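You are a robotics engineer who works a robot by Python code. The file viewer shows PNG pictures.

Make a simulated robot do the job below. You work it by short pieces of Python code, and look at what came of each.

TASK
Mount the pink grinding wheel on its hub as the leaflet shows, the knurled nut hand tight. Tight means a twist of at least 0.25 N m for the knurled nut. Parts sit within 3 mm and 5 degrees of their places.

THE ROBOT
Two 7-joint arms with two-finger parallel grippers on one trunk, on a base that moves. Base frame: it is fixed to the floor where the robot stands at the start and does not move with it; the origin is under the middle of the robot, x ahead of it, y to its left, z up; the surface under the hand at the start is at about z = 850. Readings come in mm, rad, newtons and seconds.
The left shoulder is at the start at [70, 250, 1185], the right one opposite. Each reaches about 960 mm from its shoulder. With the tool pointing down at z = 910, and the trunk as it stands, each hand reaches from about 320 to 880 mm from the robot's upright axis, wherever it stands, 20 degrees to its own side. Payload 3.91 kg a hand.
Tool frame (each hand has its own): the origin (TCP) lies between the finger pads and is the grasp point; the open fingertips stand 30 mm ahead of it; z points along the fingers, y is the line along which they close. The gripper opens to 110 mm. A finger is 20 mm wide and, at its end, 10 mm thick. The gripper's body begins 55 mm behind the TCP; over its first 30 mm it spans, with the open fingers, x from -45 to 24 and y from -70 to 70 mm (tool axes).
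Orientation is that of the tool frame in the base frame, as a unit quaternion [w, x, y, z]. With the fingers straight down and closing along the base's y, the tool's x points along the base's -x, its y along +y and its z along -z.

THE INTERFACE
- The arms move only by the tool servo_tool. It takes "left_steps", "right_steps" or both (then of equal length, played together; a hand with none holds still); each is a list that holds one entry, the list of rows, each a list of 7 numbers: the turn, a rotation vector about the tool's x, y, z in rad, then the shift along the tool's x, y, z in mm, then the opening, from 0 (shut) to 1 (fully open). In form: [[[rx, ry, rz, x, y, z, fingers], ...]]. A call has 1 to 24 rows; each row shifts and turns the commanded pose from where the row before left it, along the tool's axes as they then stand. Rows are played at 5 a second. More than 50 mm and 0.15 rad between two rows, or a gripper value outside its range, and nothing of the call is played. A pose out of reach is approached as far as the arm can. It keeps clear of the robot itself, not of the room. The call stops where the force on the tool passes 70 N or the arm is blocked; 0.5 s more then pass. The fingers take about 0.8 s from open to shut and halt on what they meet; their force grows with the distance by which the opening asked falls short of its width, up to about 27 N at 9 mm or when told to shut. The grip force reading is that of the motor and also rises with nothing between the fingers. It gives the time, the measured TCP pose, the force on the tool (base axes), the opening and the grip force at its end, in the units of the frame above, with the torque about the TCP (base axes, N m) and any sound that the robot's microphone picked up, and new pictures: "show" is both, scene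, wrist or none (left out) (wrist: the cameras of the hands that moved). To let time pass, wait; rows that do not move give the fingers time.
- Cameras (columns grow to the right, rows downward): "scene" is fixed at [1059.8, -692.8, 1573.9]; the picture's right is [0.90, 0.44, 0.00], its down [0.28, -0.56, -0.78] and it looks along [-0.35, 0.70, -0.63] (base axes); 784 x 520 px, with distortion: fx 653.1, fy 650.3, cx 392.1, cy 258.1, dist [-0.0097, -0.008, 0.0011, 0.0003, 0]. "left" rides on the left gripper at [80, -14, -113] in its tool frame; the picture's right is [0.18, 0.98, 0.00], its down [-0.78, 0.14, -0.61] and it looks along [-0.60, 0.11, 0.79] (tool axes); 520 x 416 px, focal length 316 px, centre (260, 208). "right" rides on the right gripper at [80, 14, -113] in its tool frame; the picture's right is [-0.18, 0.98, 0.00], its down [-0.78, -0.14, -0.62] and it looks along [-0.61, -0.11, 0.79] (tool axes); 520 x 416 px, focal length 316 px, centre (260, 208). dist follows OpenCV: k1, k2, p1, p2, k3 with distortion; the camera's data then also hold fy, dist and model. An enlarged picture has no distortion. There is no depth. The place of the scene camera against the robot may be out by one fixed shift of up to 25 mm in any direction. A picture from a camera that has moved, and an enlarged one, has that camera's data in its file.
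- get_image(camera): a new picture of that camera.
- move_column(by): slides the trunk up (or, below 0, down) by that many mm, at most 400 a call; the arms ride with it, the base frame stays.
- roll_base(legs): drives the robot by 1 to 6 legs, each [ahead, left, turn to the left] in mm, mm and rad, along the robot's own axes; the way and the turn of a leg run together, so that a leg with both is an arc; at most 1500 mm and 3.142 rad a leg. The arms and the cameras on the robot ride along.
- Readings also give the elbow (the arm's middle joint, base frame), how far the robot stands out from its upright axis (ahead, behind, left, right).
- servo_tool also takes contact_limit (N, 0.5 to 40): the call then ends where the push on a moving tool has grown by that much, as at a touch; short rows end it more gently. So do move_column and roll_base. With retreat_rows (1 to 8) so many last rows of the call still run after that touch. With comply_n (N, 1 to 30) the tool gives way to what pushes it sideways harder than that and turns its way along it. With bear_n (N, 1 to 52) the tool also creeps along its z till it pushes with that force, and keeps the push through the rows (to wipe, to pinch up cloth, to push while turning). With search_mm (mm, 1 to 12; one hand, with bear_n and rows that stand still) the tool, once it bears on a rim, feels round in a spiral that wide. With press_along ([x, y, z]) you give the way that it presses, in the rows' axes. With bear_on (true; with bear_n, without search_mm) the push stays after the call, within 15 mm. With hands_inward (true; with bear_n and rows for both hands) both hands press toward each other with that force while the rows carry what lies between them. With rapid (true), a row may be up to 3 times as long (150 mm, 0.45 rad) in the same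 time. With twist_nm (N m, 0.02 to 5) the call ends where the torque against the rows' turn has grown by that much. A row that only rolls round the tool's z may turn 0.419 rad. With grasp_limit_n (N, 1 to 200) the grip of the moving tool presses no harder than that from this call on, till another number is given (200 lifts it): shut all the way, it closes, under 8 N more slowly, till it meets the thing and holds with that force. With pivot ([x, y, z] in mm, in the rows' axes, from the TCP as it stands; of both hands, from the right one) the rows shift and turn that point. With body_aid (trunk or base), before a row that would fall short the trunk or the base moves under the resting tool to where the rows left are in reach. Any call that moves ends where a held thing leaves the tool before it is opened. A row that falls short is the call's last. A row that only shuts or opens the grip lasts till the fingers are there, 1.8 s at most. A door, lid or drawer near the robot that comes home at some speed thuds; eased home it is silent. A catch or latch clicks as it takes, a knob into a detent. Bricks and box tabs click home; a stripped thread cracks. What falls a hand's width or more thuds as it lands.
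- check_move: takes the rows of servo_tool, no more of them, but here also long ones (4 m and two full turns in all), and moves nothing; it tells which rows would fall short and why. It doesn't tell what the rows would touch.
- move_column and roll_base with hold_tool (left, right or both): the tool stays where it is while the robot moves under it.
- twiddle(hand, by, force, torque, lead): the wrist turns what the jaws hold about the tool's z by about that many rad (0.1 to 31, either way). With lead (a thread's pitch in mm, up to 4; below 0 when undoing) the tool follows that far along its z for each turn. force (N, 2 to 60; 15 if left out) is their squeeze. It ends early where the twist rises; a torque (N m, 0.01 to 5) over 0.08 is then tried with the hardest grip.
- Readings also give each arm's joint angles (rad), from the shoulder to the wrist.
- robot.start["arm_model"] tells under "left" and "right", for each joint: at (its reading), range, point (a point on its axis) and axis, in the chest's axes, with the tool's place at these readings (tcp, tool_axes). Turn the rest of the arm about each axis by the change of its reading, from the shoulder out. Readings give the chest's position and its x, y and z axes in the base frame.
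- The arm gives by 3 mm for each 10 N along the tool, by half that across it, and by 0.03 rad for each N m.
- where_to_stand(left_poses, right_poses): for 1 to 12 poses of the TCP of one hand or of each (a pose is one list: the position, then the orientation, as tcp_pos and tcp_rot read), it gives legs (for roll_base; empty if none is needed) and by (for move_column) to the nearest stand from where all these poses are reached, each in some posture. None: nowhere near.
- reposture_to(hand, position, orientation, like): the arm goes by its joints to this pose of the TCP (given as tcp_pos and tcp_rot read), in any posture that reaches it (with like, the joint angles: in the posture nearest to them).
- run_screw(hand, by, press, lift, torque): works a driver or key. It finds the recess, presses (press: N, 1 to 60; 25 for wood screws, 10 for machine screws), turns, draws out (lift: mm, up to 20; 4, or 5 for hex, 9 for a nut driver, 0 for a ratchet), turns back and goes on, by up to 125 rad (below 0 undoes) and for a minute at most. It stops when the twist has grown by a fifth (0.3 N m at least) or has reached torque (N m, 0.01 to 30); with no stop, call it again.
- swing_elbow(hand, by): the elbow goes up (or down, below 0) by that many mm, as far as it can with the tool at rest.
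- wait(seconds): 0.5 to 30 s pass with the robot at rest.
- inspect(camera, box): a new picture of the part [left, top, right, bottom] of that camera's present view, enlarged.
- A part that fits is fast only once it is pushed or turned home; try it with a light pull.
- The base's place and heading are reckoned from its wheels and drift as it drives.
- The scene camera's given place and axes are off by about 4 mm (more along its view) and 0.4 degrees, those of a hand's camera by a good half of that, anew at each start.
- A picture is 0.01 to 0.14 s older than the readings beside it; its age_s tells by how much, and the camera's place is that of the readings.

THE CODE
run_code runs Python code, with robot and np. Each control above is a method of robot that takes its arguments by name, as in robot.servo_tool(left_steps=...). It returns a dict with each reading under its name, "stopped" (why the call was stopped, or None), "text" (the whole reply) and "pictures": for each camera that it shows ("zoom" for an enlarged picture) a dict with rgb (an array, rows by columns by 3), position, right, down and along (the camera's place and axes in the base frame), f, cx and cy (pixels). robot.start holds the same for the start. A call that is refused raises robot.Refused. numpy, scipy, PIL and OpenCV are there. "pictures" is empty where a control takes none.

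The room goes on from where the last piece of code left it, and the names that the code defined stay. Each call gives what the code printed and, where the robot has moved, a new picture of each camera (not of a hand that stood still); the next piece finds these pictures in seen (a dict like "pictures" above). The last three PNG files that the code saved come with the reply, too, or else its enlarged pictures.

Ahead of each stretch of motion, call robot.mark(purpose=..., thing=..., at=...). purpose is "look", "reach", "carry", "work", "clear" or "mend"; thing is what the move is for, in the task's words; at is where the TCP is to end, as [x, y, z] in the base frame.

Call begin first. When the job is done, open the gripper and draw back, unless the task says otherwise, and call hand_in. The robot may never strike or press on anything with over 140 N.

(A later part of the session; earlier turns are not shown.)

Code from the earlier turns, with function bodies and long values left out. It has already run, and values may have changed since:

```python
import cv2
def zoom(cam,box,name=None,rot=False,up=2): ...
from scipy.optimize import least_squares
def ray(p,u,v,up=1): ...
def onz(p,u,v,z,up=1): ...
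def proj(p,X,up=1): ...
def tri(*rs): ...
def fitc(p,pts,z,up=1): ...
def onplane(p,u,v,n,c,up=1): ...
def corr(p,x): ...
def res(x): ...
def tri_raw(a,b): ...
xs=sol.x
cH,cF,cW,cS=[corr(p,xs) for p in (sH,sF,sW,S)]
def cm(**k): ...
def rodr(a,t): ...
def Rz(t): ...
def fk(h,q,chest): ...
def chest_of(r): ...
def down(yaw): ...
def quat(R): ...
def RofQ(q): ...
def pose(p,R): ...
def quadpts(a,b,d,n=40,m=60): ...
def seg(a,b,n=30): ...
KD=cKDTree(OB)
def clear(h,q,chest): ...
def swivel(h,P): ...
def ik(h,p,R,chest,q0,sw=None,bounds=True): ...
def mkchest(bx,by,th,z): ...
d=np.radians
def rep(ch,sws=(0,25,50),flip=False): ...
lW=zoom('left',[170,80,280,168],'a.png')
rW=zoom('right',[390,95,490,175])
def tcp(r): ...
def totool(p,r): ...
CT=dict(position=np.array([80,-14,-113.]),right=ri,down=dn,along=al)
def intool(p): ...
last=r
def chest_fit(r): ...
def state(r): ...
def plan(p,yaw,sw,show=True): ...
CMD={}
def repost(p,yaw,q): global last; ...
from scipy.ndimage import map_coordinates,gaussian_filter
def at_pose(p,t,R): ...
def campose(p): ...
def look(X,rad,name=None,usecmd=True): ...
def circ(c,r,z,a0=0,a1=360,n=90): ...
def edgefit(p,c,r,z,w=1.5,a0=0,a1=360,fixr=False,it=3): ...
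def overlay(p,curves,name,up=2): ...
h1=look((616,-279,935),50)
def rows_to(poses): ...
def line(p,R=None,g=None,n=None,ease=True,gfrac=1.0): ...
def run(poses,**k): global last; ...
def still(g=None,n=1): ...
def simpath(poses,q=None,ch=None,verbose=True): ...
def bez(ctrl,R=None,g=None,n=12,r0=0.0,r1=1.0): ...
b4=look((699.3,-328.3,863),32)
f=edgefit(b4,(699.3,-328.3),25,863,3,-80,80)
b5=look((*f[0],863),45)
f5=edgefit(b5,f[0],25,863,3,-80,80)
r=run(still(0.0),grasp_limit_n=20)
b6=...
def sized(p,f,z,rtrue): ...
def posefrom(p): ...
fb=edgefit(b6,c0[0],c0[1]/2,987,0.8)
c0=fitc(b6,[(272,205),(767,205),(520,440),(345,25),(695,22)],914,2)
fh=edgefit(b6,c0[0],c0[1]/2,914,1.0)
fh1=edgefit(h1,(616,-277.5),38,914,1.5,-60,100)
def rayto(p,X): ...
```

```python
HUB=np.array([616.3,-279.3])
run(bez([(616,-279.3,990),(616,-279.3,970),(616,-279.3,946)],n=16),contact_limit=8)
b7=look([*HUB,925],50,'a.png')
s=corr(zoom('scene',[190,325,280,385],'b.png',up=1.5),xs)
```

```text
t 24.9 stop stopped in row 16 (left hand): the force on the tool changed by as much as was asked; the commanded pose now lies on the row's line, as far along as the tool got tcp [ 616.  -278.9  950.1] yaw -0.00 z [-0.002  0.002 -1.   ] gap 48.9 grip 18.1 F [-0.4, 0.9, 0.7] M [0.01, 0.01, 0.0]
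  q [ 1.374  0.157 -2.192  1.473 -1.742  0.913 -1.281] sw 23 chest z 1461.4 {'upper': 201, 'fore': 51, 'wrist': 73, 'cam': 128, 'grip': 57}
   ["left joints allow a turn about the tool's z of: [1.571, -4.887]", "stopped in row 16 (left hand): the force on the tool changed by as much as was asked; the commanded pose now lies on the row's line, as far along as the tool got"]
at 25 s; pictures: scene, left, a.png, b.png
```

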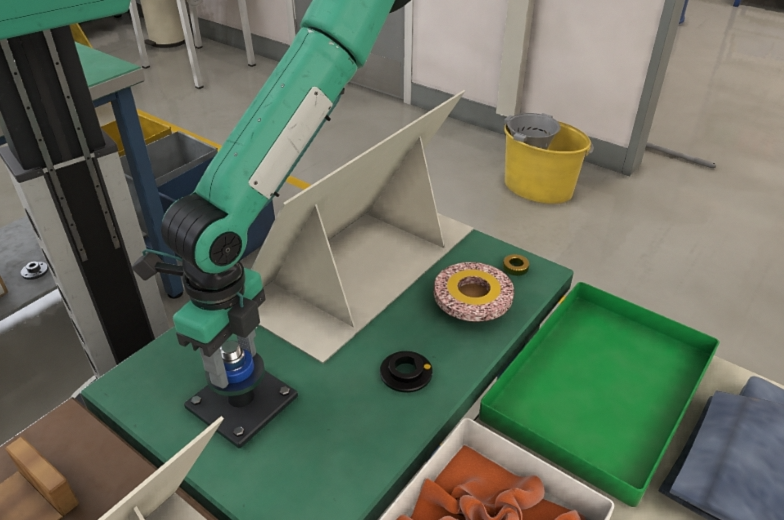

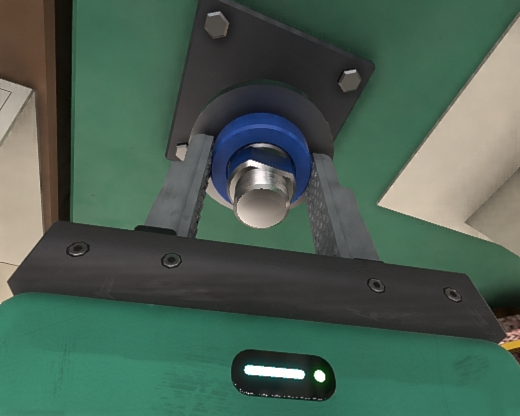

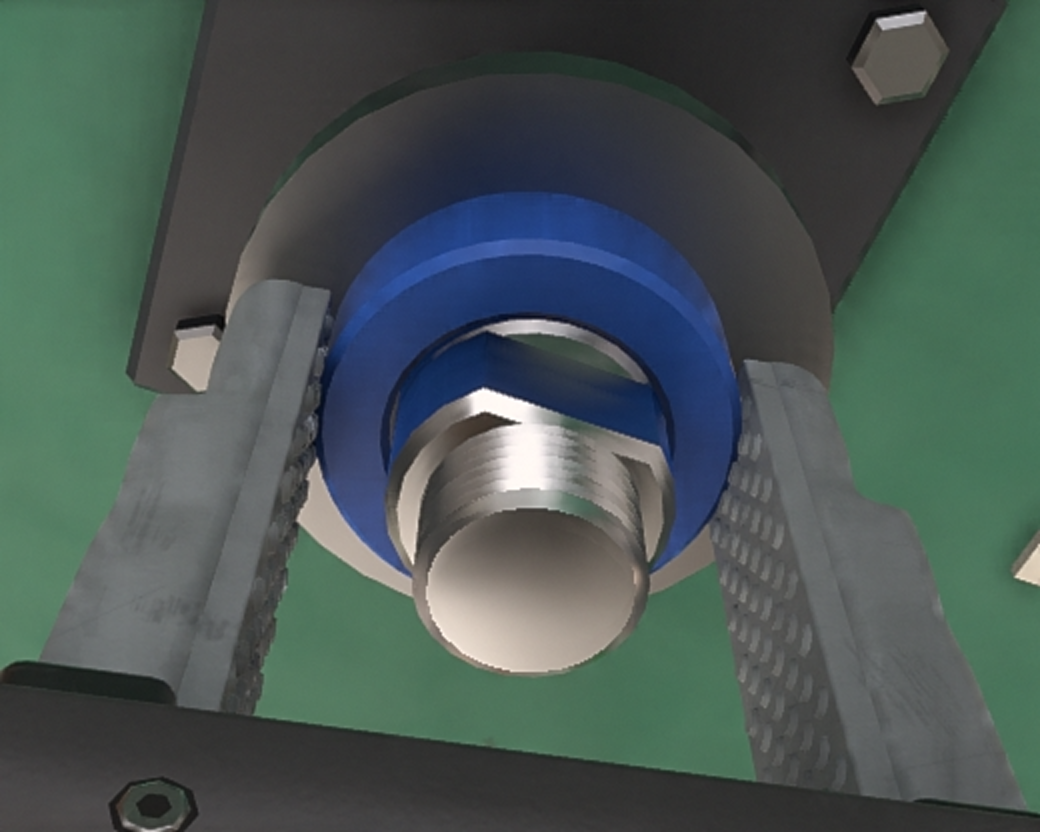

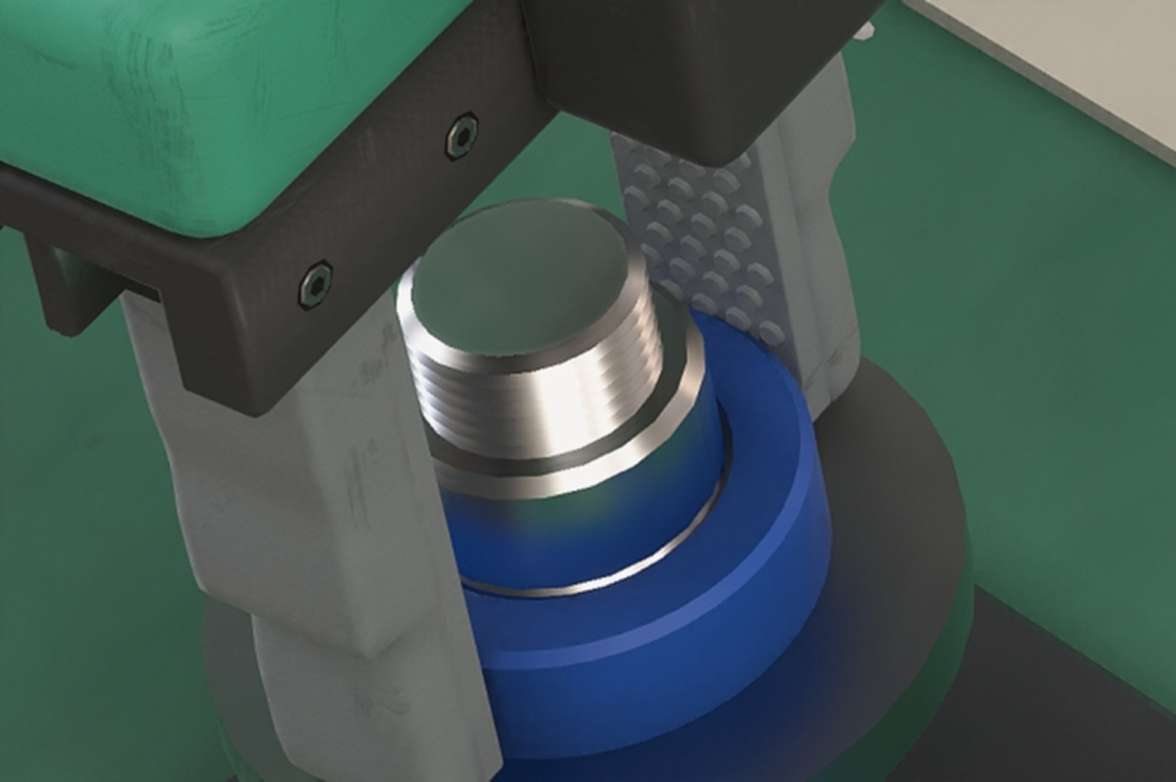

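```python
print('pose',posefrom(b7)[0])
c0=fitc(b7,[(427,590),(531,508),(636,588),(531,672)],960,2);ft=edgefit(b7,c0[0],c0[1]/2,960,0.5);print('top',ft)
c0=fitc(b7,[(414,585),(531,488),(649,585),(450,512),(612,512)],958.5,2);print(c0,sized(b7,(c0[0],c0[1]/2),958.5,11.95))
fh=edgefit(b7,HUB,38,916,1.0,110,250);print('hubfl',fh)
for z in (942,943,944,945):
    a,b=onz(b7,485,388,z,2),onz(b7,660,446,z,2);t=(b-a)[:2];t/=np.linalg.norm(t);print(z,a,b,np.degrees(np.arctan2(t[0],t[1])),np.cross(t,a[:2]-HUB))
for z in (930,931):
    a=onz(b7,487,333,z,2);print(z,a,np.cross(t,a[:2]-HUB))
W=np.array([827.5,46.5])
ch=chest_fit(last)
for yaw in (-10,15,35,55,79):
  for sw in (15,25):
    p=np.array([*(W+43*down(d(yaw))[:2,1]),911])
    q,e=ik('left',p,down(d(yaw)),ch,np.array([1.2,0.8,-1.8,1.3,-1.5,0.9,d(yaw)-2.2]),d(sw));print(yaw,sw,q,{k:int(v) for k,v in clear('left',q,ch).items()})
```

```text
pose [ 616.462 -279.087  950.007]
top (array([ 615.958, -278.962]), np.float64(10.34), 0.036)
(array([ 616.087, -278.849]), np.float64(23.518789369174783), array([-0.04, -0.1 ,  0.01,  0.11,  0.02])) [ 617.373 -278.6    956.804]
hubfl (array([ 616.765, -278.753]), np.float64(37.9), 0.039)
942 [ 603.979 -285.845  942.   ] [ 607.606 -266.286  942.   ] 10.505592971119825 10.920936162533152
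943 [ 603.424 -285.915  943.   ] [ 607.021 -266.517  943.   ] 10.505592971119945 11.454205941769034
944 [ 602.869 -285.984  944.   ] [ 606.436 -266.748  944.   ] 10.505592971119773 11.987475721004852
945 [ 602.314 -286.053  945.   ] [ 605.851 -266.978  945.   ] 10.505592971119535 12.520745500240778
930 [ 603.791 -285.904  930.   ] 11.095252133284944
931 [ 603.287 -285.966  931.   ] 11.579153292457576
-10 15 [ 0.996  0.914 -1.655  1.295 -1.795  0.963 -2.427] {'upper': 172, 'fore': 45, 'wrist': 101, 'cam': 67, 'grip': 114}
-10 25 [ 1.156  0.892 -1.923  1.295 -1.673  0.856 -2.404] {'upper': 190, 'fore': 57, 'wrist': 101, 'cam': 67, 'grip': 114}
15 15 [ 0.982  0.94  -1.654  1.364 -1.835  0.961 -1.935] {'upper': 177, 'fore': 36, 'wrist': 83, 'cam': 64, 'grip': 75}
15 25 [ 1.154  0.917 -1.931  1.364 -1.722  0.85  -1.905] {'upper': 195, 'fore': 48, 'wrist': 83, 'cam': 64, 'grip': 75}
35 15 [ 0.98   0.947 -1.664  1.41  -1.863  0.96  -1.536] {'upper': 179, 'fore': 30, 'wrist': 71, 'cam': 71, 'grip': 61}
35 25 [ 1.158  0.922 -1.944  1.41  -1.756  0.846 -1.501] {'upper': 197, 'fore': 40, 'wrist': 71, 'cam': 71, 'grip': 61}
55 15 [ 0.988  0.942 -1.684  1.443 -1.884  0.96  -1.138] {'upper': 178, 'fore': 26, 'wrist': 63, 'cam': 88, 'grip': 64}
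55 25 [ 1.167  0.914 -1.963  1.443 -1.781  0.845 -1.099] {'upper': 196, 'fore': 36, 'wrist': 63, 'cam': 88, 'grip': 64}
79 15 [ 1.01   0.919 -1.716  1.46  -1.895  0.96  -0.671] {'upper': 174, 'fore': 25, 'wrist': 59, 'cam': 115, 'grip': 75}
79 25 [ 1.183  0.888 -1.986  1.46  -1.794  0.844 -0.63 ] {'upper': 193, 'fore': 35, 'wrist': 59, 'cam': 115, 'grip': 75}
at 25 s; pictures: none, as the robot has not moved
```

```python
YW=10
GW=np.array([*(W+41*down(d(YW))[:2,1])])
g_old=CMD['g'];CMD['g']=66/110
ps=bez([(616,-279,1040),(700,-300,1020),(890,-330,1000),(850,-60,975),(*GW,950)],down(d(YW)),g=62/110,n=23)
CMD['g']=g_old
print(np.array([p for p,_,_ in ps]).round());print(np.linalg.norm(np.array(rows_to(ps))[:,3:6],axis=1).max())
simpath(ps)
print(robot.check_move(left_steps=[rows_to(ps)])['text'])
```

```text
[[ 616. -279.  953.]
 [ 616. -279.  959.]
 [ 618. -279.  969.]
 [ 621. -280.  980.]
 [ 628. -282.  990.]
 [ 640. -283.  999.]
 [ 656. -285. 1006.]
 [ 677. -285. 1011.]
 [ 702. -283. 1012.]
 [ 729. -277. 1011.]
 [ 757. -265. 1008.]
 [ 784. -245. 1003.]
 [ 806. -218.  997.]
 [ 823. -183.  991.]
 [ 833. -142.  984.]
 [ 839.  -98.  977.]
 [ 839.  -55.  971.]
 [ 836.  -13.  965.]
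 [ 832.   22.  960.]
 [ 827.   50.  956.]
 [ 824.   71.  953.]
 [ 821.   83.  951.]
 [ 820.   87.  950.]]
44.570872230637434
sim [ 1.39   0.911 -2.2    1.442 -1.599  0.792 -1.965] sw 33 {'upper': 202, 'fore': 53, 'wrist': 74, 'cam': 45, 'grip': 54} 0.0
every row is in reach
at 25 s; pictures: scene
```

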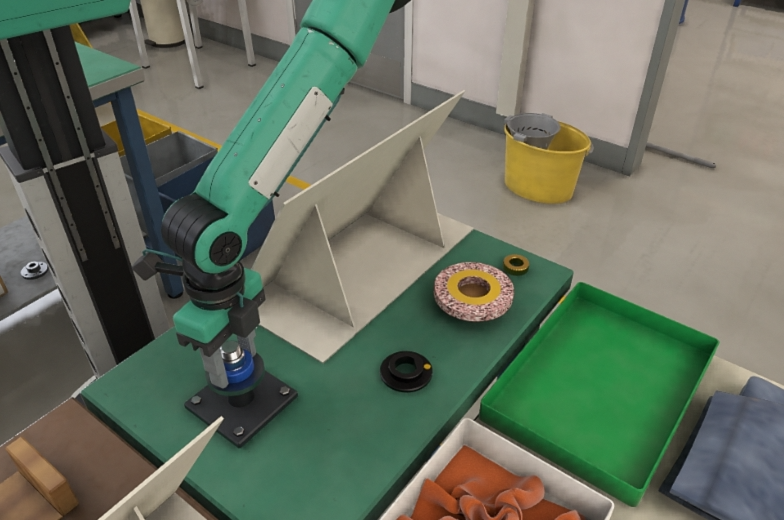

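```python
robot.mark(purpose='clear',thing='blue bush',at=[616,-279,950])
run(still(66/110))
robot.mark(purpose='reach',thing='pink grinding wheel',at=[*GW,910])
run(ps)
w1=look([*W,890],70,'a.png')
```

```text
t 25.5 stop None tcp [ 615.6 -278.4  950.2] yaw -0.00 z [-0.002  0.004 -1.   ] gap 65.8 grip 0.1 F [0.1, 0.2, 0.1] M [0.01, 0.02, 0.0]
  q [ 1.374  0.157 -2.194  1.475 -1.742  0.913 -1.281] sw 23 chest z 1461.5 {'upper': 202, 'fore': 51, 'wrist': 73, 'cam': 128, 'grip': 56}
   ["left joints allow a turn about the tool's z of: [1.571, -4.887]"]
t 31.1 stop None tcp [820.3  86.9 949.1] yaw 9.98 z [ 0.003 -0.006 -1.   ] gap 62.8 grip 0.0 F [0.5, -0.1, 0.3] M [0.02, 0.0, 0.03]
  q [ 1.349  0.927 -2.135  1.443 -1.635  0.813 -1.963] sw 31 chest z 1459.8 {'upper': 234, 'fore': 76, 'wrist': 86, 'cam': 44, 'grip': 92}
   ["left joints allow a turn about the tool's z of: [1.047, -4.887]"]
at 31 s; pictures: scene, left, a.png
```

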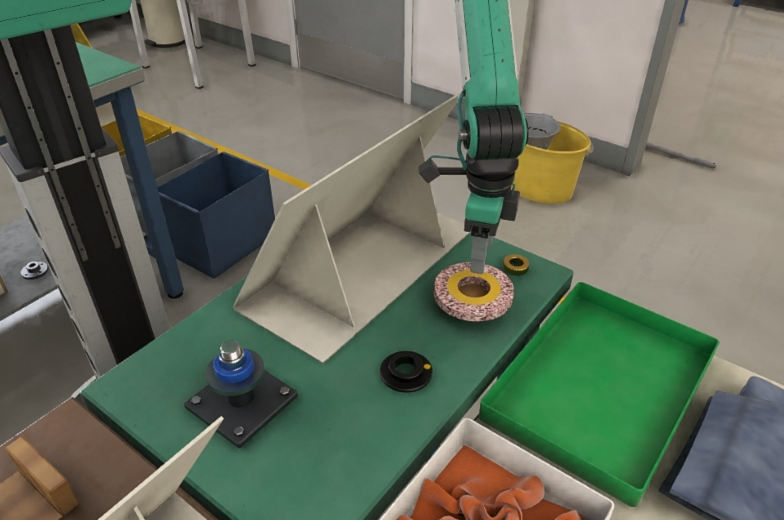

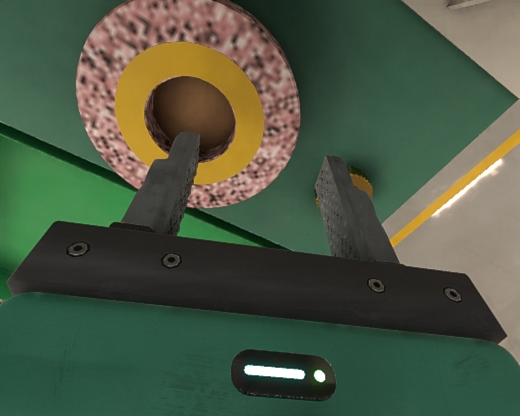

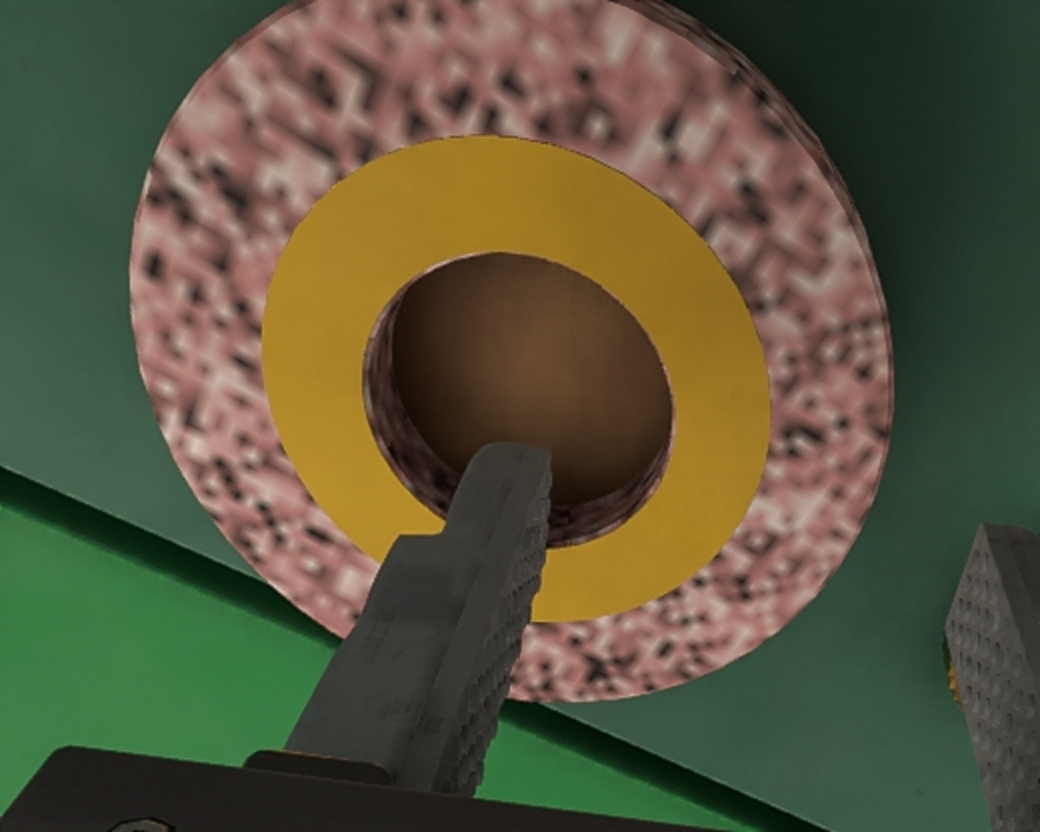

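```python
print(posefrom(w1)[0])
c0=fitc(w1,[(262,350),(490,134),(771,405),(560,622)],891,2);fy=edgefit(w1,c0[0],c0[1]/2,891,1.0);print('blotter',fy)
print('bore',edgefit(w1,fy[0],26,891,1.0),'outer',edgefit(w1,fy[0],62.5,890,1.5,-130,40))
rs=[rayto(w1,[*fy[0],891])]
for p in (lW,cW,rW):
    f=edgefit(p,W,42,891,4);print(f);rs.append(rayto(p,[*f[0],891]))
print(tri(*rs));print(tri(rs[0],rs[2]))
for z in (876,875,874): print(z,fitc(w1,[(391,345),(420,435),(600,498),(650,468)],z,2))
```

```text
[820.582  86.519 949.358]
blotter (array([826.145,  45.892]), np.float64(41.67), 0.095)
bore (array([826.416,  45.751]), np.float64(25.73), 0.129) outer (array([826.114,  45.952]), np.float64(62.01), 0.105)
(array([828.286,  46.47 ]), np.float64(41.76), 0.128)
(array([828.486,  45.144]), np.float64(42.04), 0.118)
(array([824.467,  45.976]), np.float64(42.17), 0.358)
(array([827.354,  46.493, 889.341]), [array([-0.4, -0.7, -0.1]), array([ 1.4, -0.1,  0.6]), array([0.6, 0.3, 0.2]), array([-1.6,  0.5, -0.6])])
(array([827.515,  46.146, 889.522]), [array([-0.6, -0.4, -0.2]), array([0.6, 0.4, 0.2])])
876 (array([825.416,  46.243]), np.float64(51.37324486113339), array([-0.07,  0.1 , -0.14,  0.1 ]))
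875 (array([825.852,  46.178]), np.float64(51.64891212492311), array([-0.07,  0.1 , -0.14,  0.1 ]))
874 (array([826.288,  46.113]), np.float64(51.924579388659545), array([-0.07,  0.1 , -0.14,  0.1 ]))
at 31 s; pictures: none, as the robot has not moved
```

```python
W=np.array([826.8,45.8]);GW=W+43*down(d(YW))[:2,1]
run(line((GW[0]-0.2,GW[1]+0.3,909.8),g=56/110,n=7),contact_limit=6)
def wheel_in_tool(name=None,zt=20,c=(0,-43)):
    t,R=tcp(last);p=look(t+R@np.array([0,-35,20]),62,name);q=intool(p)
    hsv=cv2.cvtColor(p['rgb'],cv2.COLOR_RGB2HSV).astype(int)
    m=((hsv[...,0]>14)&(hsv[...,0]<32)&(hsv[...,1]>150)&(hsv[...,2]>70)).astype(np.uint8)
    cs,_=cv2.findContours(m,cv2.RETR_EXTERNAL,cv2.CHAIN_APPROX_NONE);cn=max(cs,key=cv2.contourArea)
    hull=cv2.convexHull(cn)[:,0,:]
    P=np.array([onz(q,u,v,zt)[:2] for u,v in hull])
    s=least_squares(lambda x:np.linalg.norm(P-x[:2],axis=1)-x[2],[*c,42],loss='cauchy',f_scale=0.3)
    # sub-pixel edge points, then a 3D circle of radius 42
    im=gaussian_filter(p['rgb'].astype(float),(0.8,0.8,0));Y=(im[...,1]-im[...,2])/(im.sum(2)+1);uvs=[]
    for a in np.linspace(0,2*np.pi,180):
        rr=np.linspace(s.x[2]-2,s.x[2]+2,61);uv=proj(q,np.c_[s.x[0]+rr*np.cos(a),s.x[1]+rr*np.sin(a),np.full(61,zt)])
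        y=map_coordinates(Y,[uv[:,1],uv[:,0]],order=1)
        if y[:5].mean()-y[-5:].mean()>0.12: uvs.append(uv[np.argmin(np.gradient(gaussian_filter(y,2)))])
    D=np.array([ray(q,*uv)[1] for uv in uvs]);o=q['position']
    def f(x):
        n=np.array([x[3],x[4],1]);X=o+D*(((x[:3]-o)@n)/(D@n))[:,None];return np.linalg.norm(X-x[:3],axis=1)-42
    s=least_squares(f,[*s.x[:2],zt,0,0],loss='cauchy',f_scale=0.15,x_scale=[1,1,1,.02,.02])
    print('wheel in tool',s.x[:3],'normal tilt deg',np.degrees(s.x[3:]),'res',np.median(abs(s.fun)).round(3),len(D))
    return p,s.x
w2,x2=wheel_in_tool('a.png')
```

```text
t 33.3 stop None tcp [819.6  86.5 908.3] yaw 9.98 z [ 0.    -0.004 -1.   ] gap 56.7 grip 0.1 F [-0.5, -0.6, -0.8] M [0.0, -0.01, 0.02]
  q [ 1.265  0.876 -2.122  1.349 -1.618  0.757 -1.995] sw 32 chest z 1459.8 {'upper': 206, 'fore': 55, 'wrist': 86, 'cam': 64, 'grip': 81}
   ["left joints allow a turn about the tool's z of: [0.873, -4.887]"]
wheel in tool [  0.049 -41.888  20.542] normal tilt deg [-0.17   0.326] res 0.074 160
at 33 s; pictures: scene, left, a.png
```

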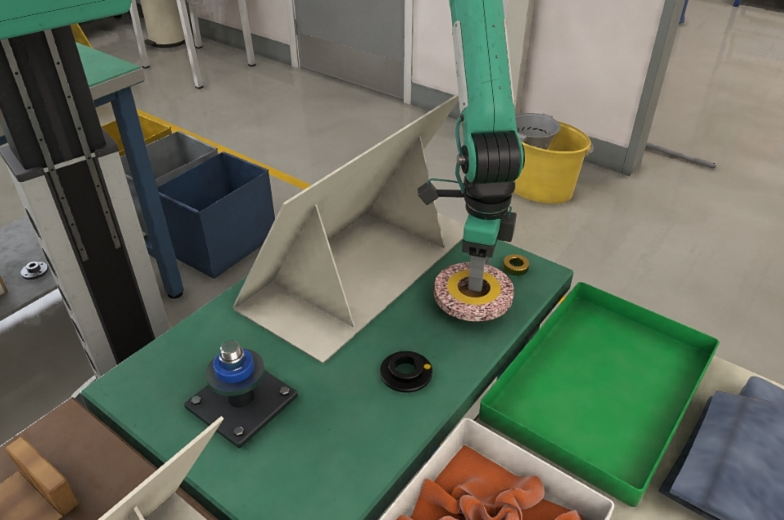

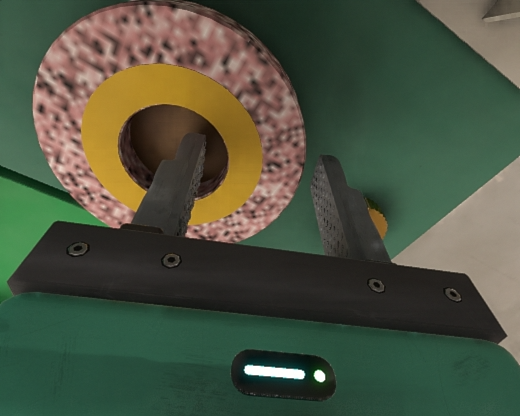

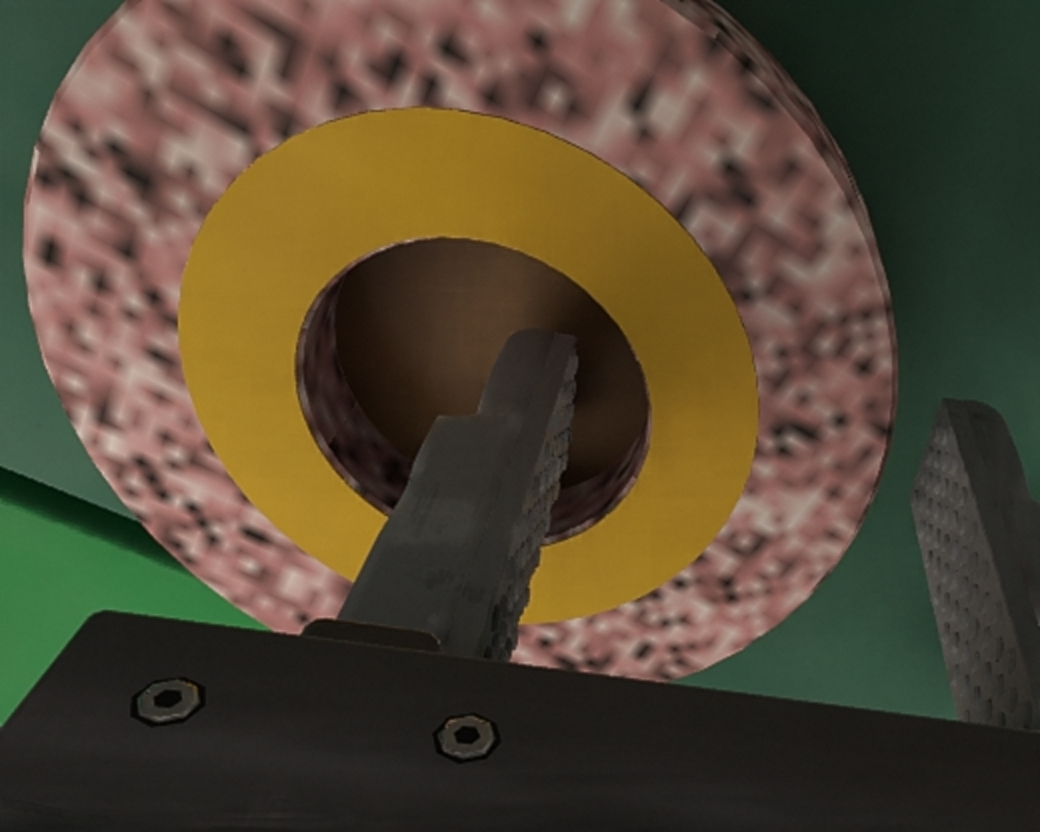

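```python
r=run(still(0.0),grasp_limit_n=200)
w3,x3=wheel_in_tool()
if 34<r['left_finger_gap']<42:
    robot.mark(purpose='carry',thing='pink grinding wheel',at=[574,-271.4,961])
    run(line(CMD['p']+[0,0,14],n=4))
    w4,x4=wheel_in_tool('a.png')
    zoom('scene',[420,240,550,326],'b.png',up=1.5)
```

```text
t 34.2 stop None tcp [819.   87.5 908.6] yaw 9.76 z [ 0.002 -0.002 -1.   ] gap 38.1 grip 26.5 F [-0.1, -1.0, -0.2] M [0.0, -0.05, 0.01]
  q [ 1.265  0.876 -2.126  1.353 -1.63   0.757 -1.988] sw 33 chest z 1459.8 {'upper': 207, 'fore': 54, 'wrist': 85, 'cam': 63, 'grip': 81}
   ["left joints allow a turn about the tool's z of: [0.873, -4.887]"]
wheel in tool [ -1.982 -43.183  19.848] normal tilt deg [0.295 0.07 ] res 0.064 160
t 35.3 stop None tcp [820.5  87.3 922.8] yaw 9.87 z [-0.     0.002 -1.   ] gap 38.1 grip 27.2 F [-0.5, 0.5, -2.7] M [0.13, 0.02, 0.01]
  q [ 1.293  0.895 -2.124  1.386 -1.635  0.785 -1.979] sw 32 chest z 1459.8 {'upper': 215, 'fore': 63, 'wrist': 87, 'cam': 58, 'grip': 86}
   ["left joints allow a turn about the tool's z of: [0.873, -4.887]"]
wheel in tool [ -1.978 -43.188  19.863] normal tilt deg [0.283 0.065] res 0.067 160
at 35 s; pictures: scene, left, a.png, b.png
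```

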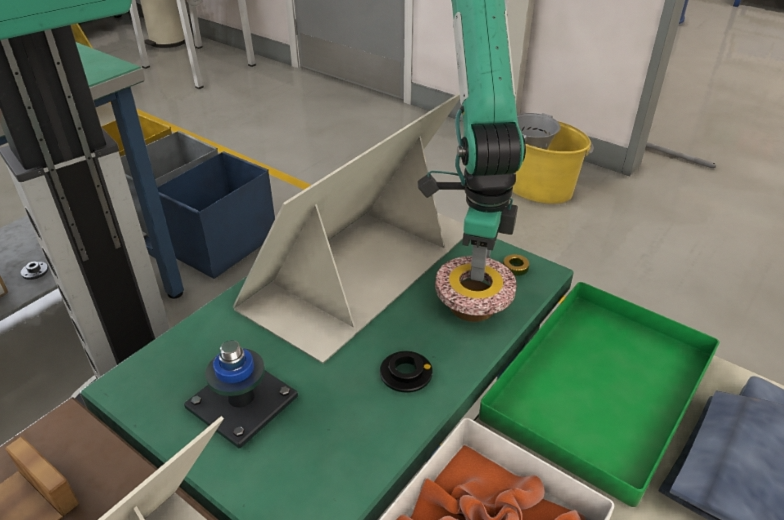

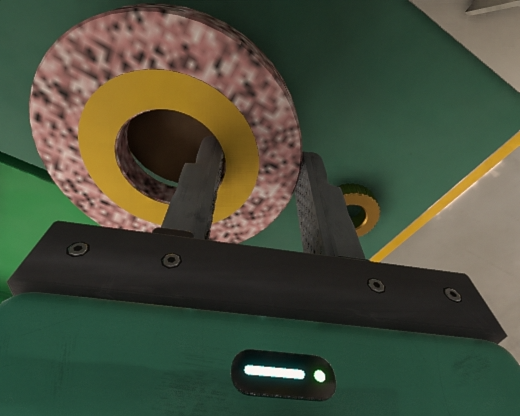

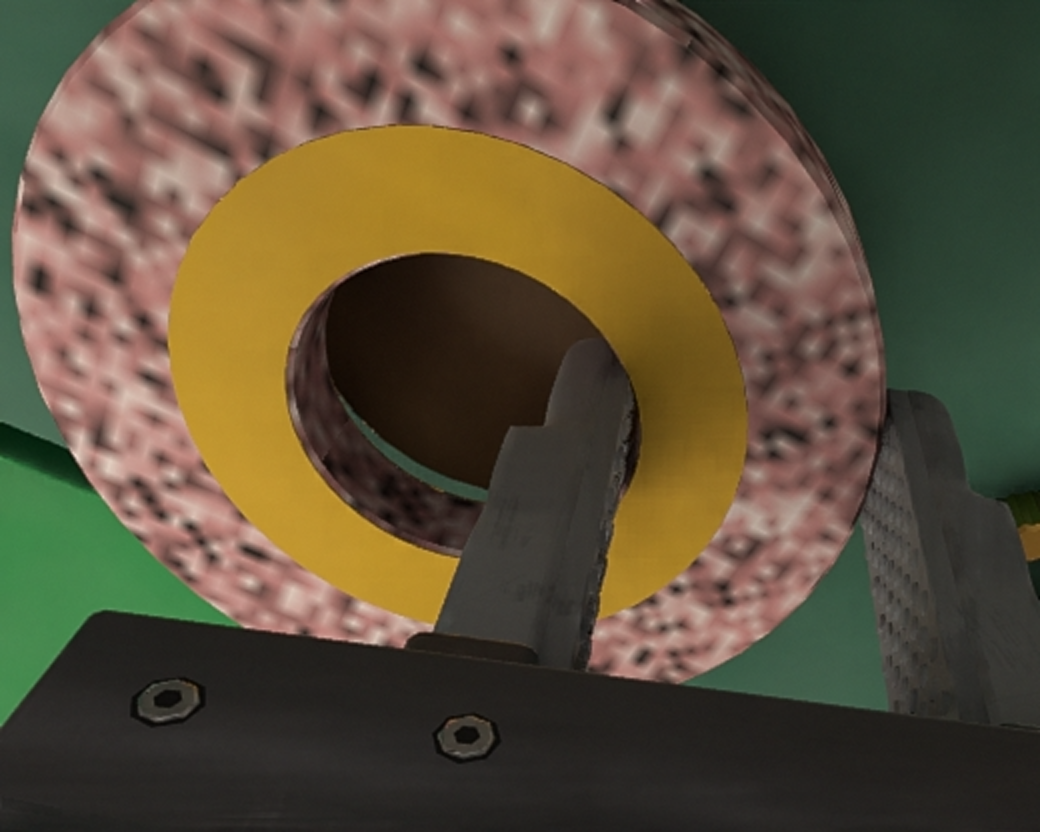

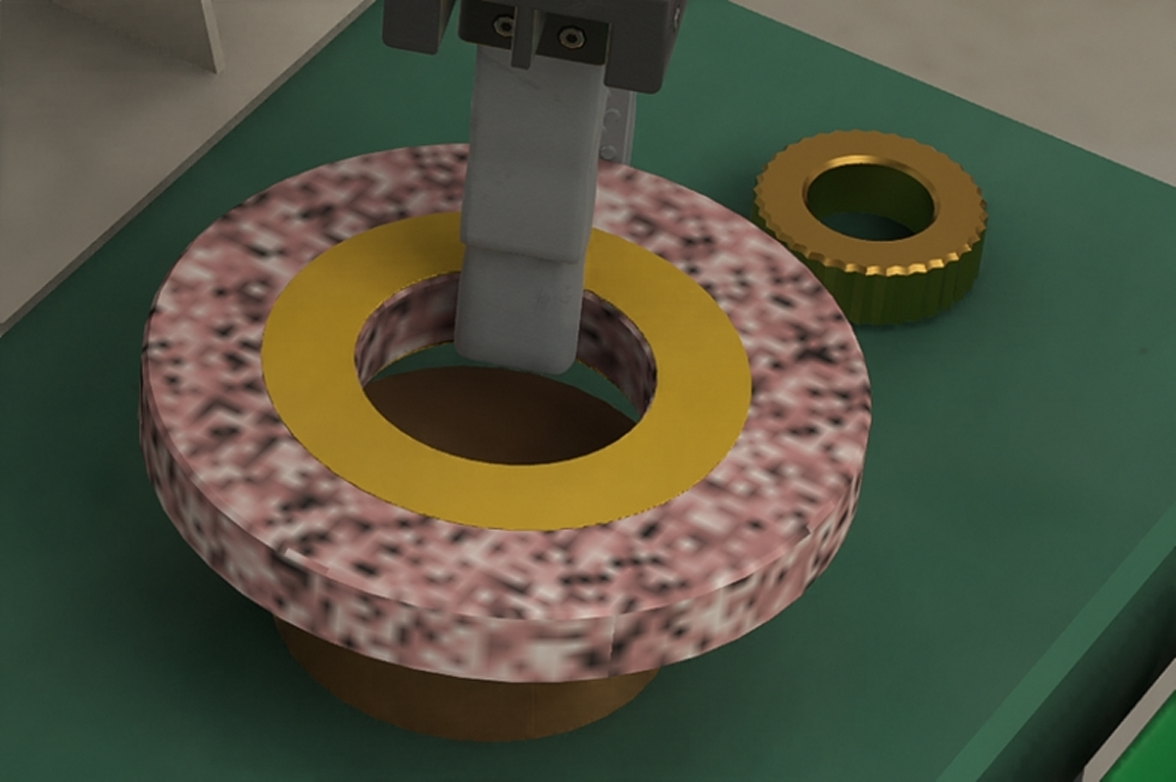

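```python
RW=down(d(79.5));TW=HUB-(RW@x4[:3])[:2];print(TW)
ps=bez([(835,70,990),(850,-80,1000),(850,-330,1020),(680,-300,1022),(*TW,1008)],RW,n=24,r0=0.05,r1=0.9)
print(np.array([p for p,_,_ in ps]).round()[::2]);rw=np.array(rows_to(ps));print(np.linalg.norm(rw[:,3:6],axis=1).max(),abs(rw[:,2]).max())
simpath(ps)
wc=min(KD.query(circ((p+R@x4[:3])[:2],62.5,p[2]-20))[0].min() for p,R,g in ps);print('wheel clearance',wc)
t=robot.check_move(left_steps=[rows_to(ps)])['text'];print(t)
```

```text
[ 573.475 -273.375]
[[ 820.   88.  925.]
 [ 823.   82.  937.]
 [ 828.   62.  955.]
 [ 833.   19.  973.]
 [ 834.  -48.  989.]
 [ 823. -130. 1001.]
 [ 795. -206. 1010.]
 [ 749. -259. 1015.]
 [ 693. -283. 1016.]
 [ 638. -285. 1014.]
 [ 597. -279. 1011.]
 [ 576. -274. 1008.]]
42.42436303865936 0.07428620866083041
sim [ 1.394  0.222 -2.065  1.686 -1.833  1.074  0.243] sw 15 {'upper': 211, 'fore': 64, 'wrist': 77, 'cam': 56, 'grip': 68} 0.0
wheel clearance 77.33264115797085
every row is in reach
at 35 s; pictures: scene
```

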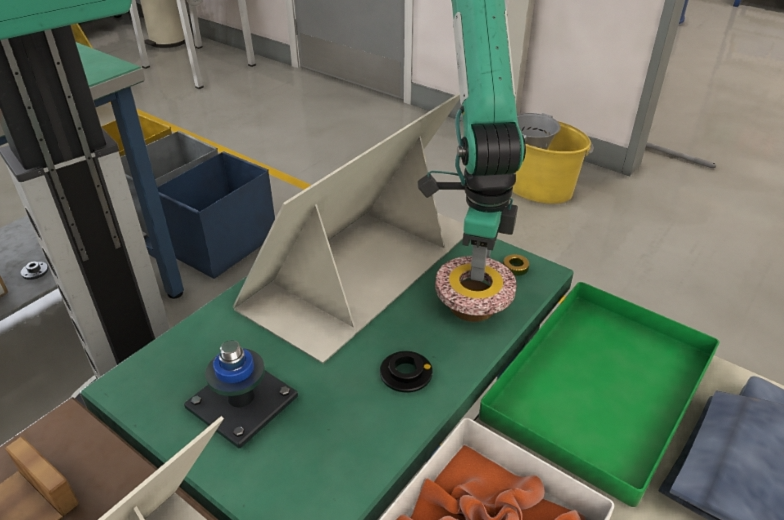

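```python
run(ps)
w5,x5=wheel_in_tool('a.png')
s5=corr(zoom('scene',[160,290,310,390],'b.png',up=1.5),xs)
```

```text
t 41.2 stop None tcp [ 573.7 -274.2 1007.6] yaw 79.61 z [ 0.001 -0.002 -1.   ] gap 38.1 grip 26.8 F [0.3, 0.5, -3.8] M [0.05, 0.15, -0.04]
  q [ 1.41   0.216 -2.091  1.689 -1.833  1.049  0.257] sw 17 chest z 1460.3 {'upper': 219, 'fore': 95, 'wrist': 81, 'cam': 173, 'grip': 77}
   ["left joints allow a turn about the tool's z of: [3.142, -3.491]"]
wheel in tool [ -2.008 -43.212  19.939] normal tilt deg [0.262 0.067] res 0.063 160
at 41 s; pictures: scene, left, a.png, b.png
```

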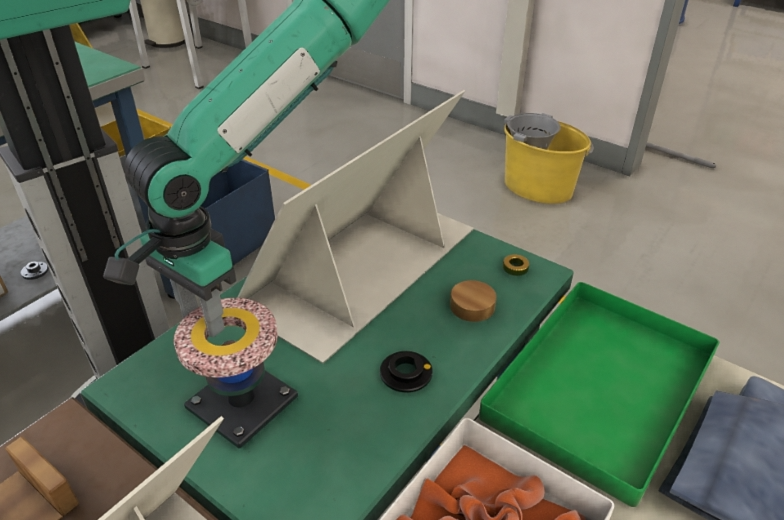

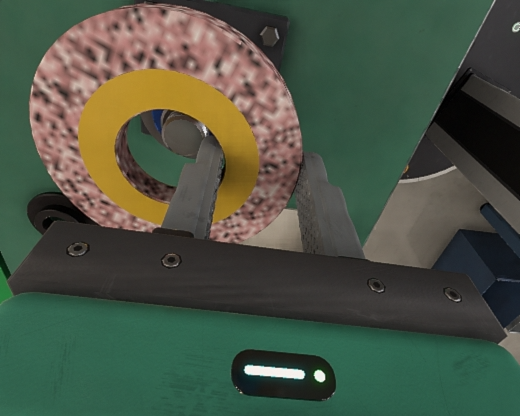

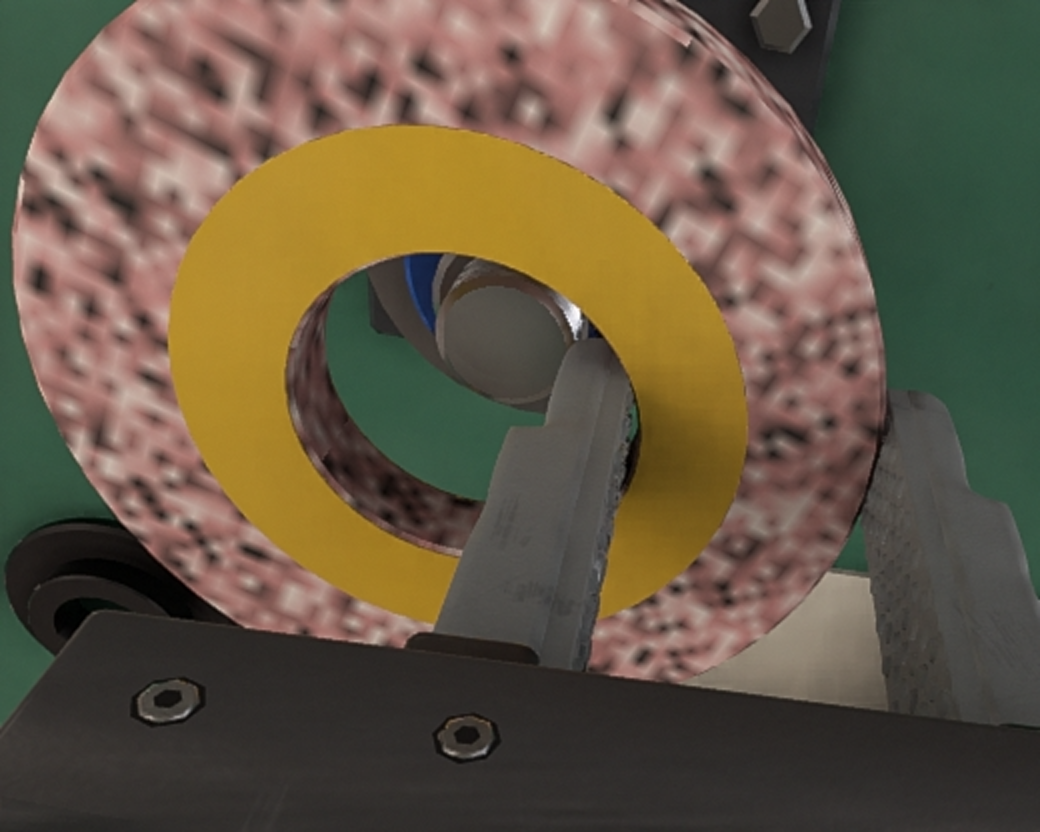

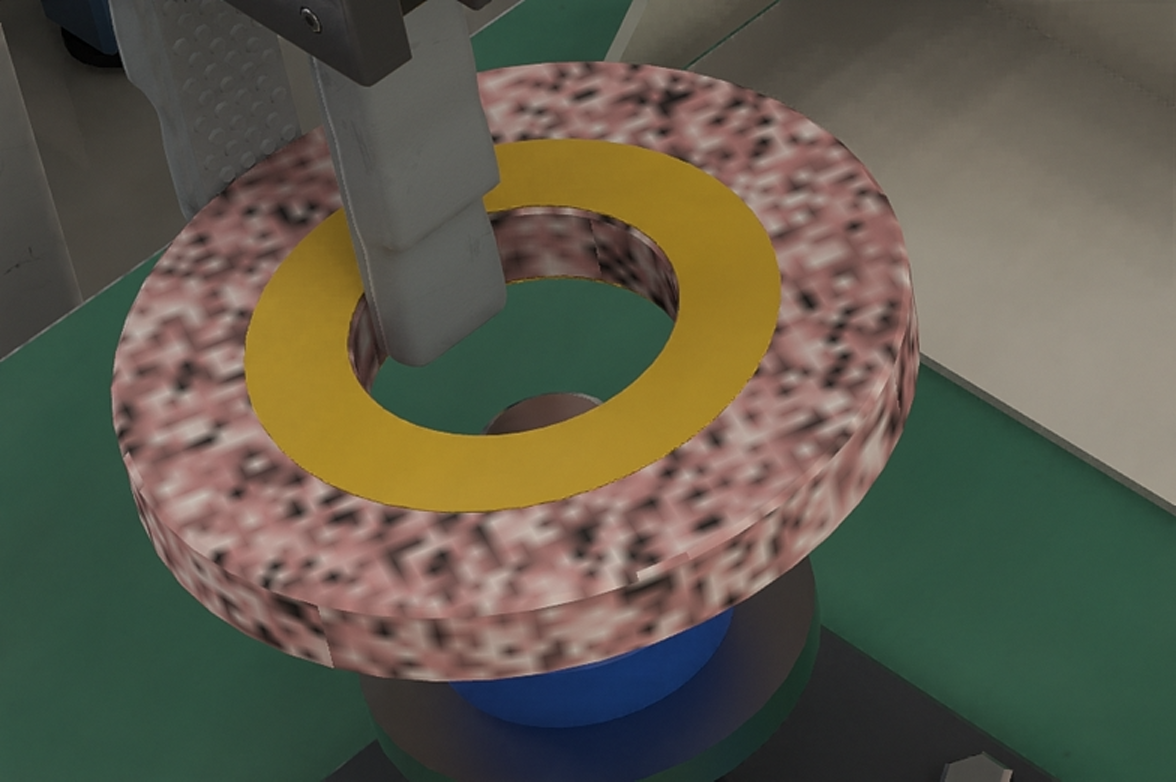

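```python
def spindle(name=None,guess=None):
    p=look([*HUB,959.2],25);t,R=posefrom(p)
    f=edgefit(p,HUB if guess is None else guess,10.42,959.2,0.8)
    X=R.T@(np.array([*f[0],959.2])-t);print('pose',t,'spindle',f,'in tool',X)
    if name: overlay(p,[circ(f[0],f[1],959.2,n=40),circ(f[0],25,929.5),circ(f[0],23.5,931)],name)
    return p,X
c0=fitc(w5,[(447,330),(500,286),(570,340),(520,400)],959.2,2);print(c0)
p,X=spindle('a.png',c0[0])
dl=X[:2]-x5[:2];print('offset',dl)
if np.linalg.norm(dl)<2.5:
    tgt=CMD['p']+RW@np.array([*dl,0]);
    run(bez([(*tgt[:2],995),(*tgt[:2],980),(*tgt[:2],969)],n=10),contact_limit=4)
    w6,x6=wheel_in_tool()
    p,X=spindle('b.png',c0[0]);print(X[:2]-x6[:2])
    s6=corr(zoom('scene',[185,320,275,380],'c.png',up=1.5),xs)
```

```text
(array([ 616.254, -278.422]), np.float64(21.230995194946637), array([ 0., -0.,  0., -0.]))
pose [ 574.194 -273.755 1007.686] spindle (array([ 617.023, -278.506]), np.float64(10.46), 0.037) in tool [ -3.144 -42.881  48.571]
offset [-1.136  0.332]
t 43.6 stop None tcp [ 573.9 -272.2  969.4] yaw 79.61 z [ 0.003 -0.003 -1.   ] gap 38.1 grip 26.7 F [-0.1, -0.1, -2.8] M [0.02, 0.13, 0.0]
  q [ 1.344  0.199 -2.114  1.62  -1.873  1.011  0.241] sw 16 chest z 1460.3 {'upper': 192, 'fore': 65, 'wrist': 75, 'cam': 156, 'grip': 74}
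   ["left joints allow a turn about the tool's z of: [3.316, -3.491]"]
wheel in tool [ -2.004 -43.208  19.947] normal tilt deg [0.265 0.05 ] res 0.061 160
pose [ 574.088 -272.372  969.169] spindle (array([ 616.345, -278.864]), np.float64(10.78), 0.149) in tool [ -1.29  -42.715  10.046]
[0.713 0.493]
at 44 s; pictures: scene, left, a.png, b.png, c.png
```

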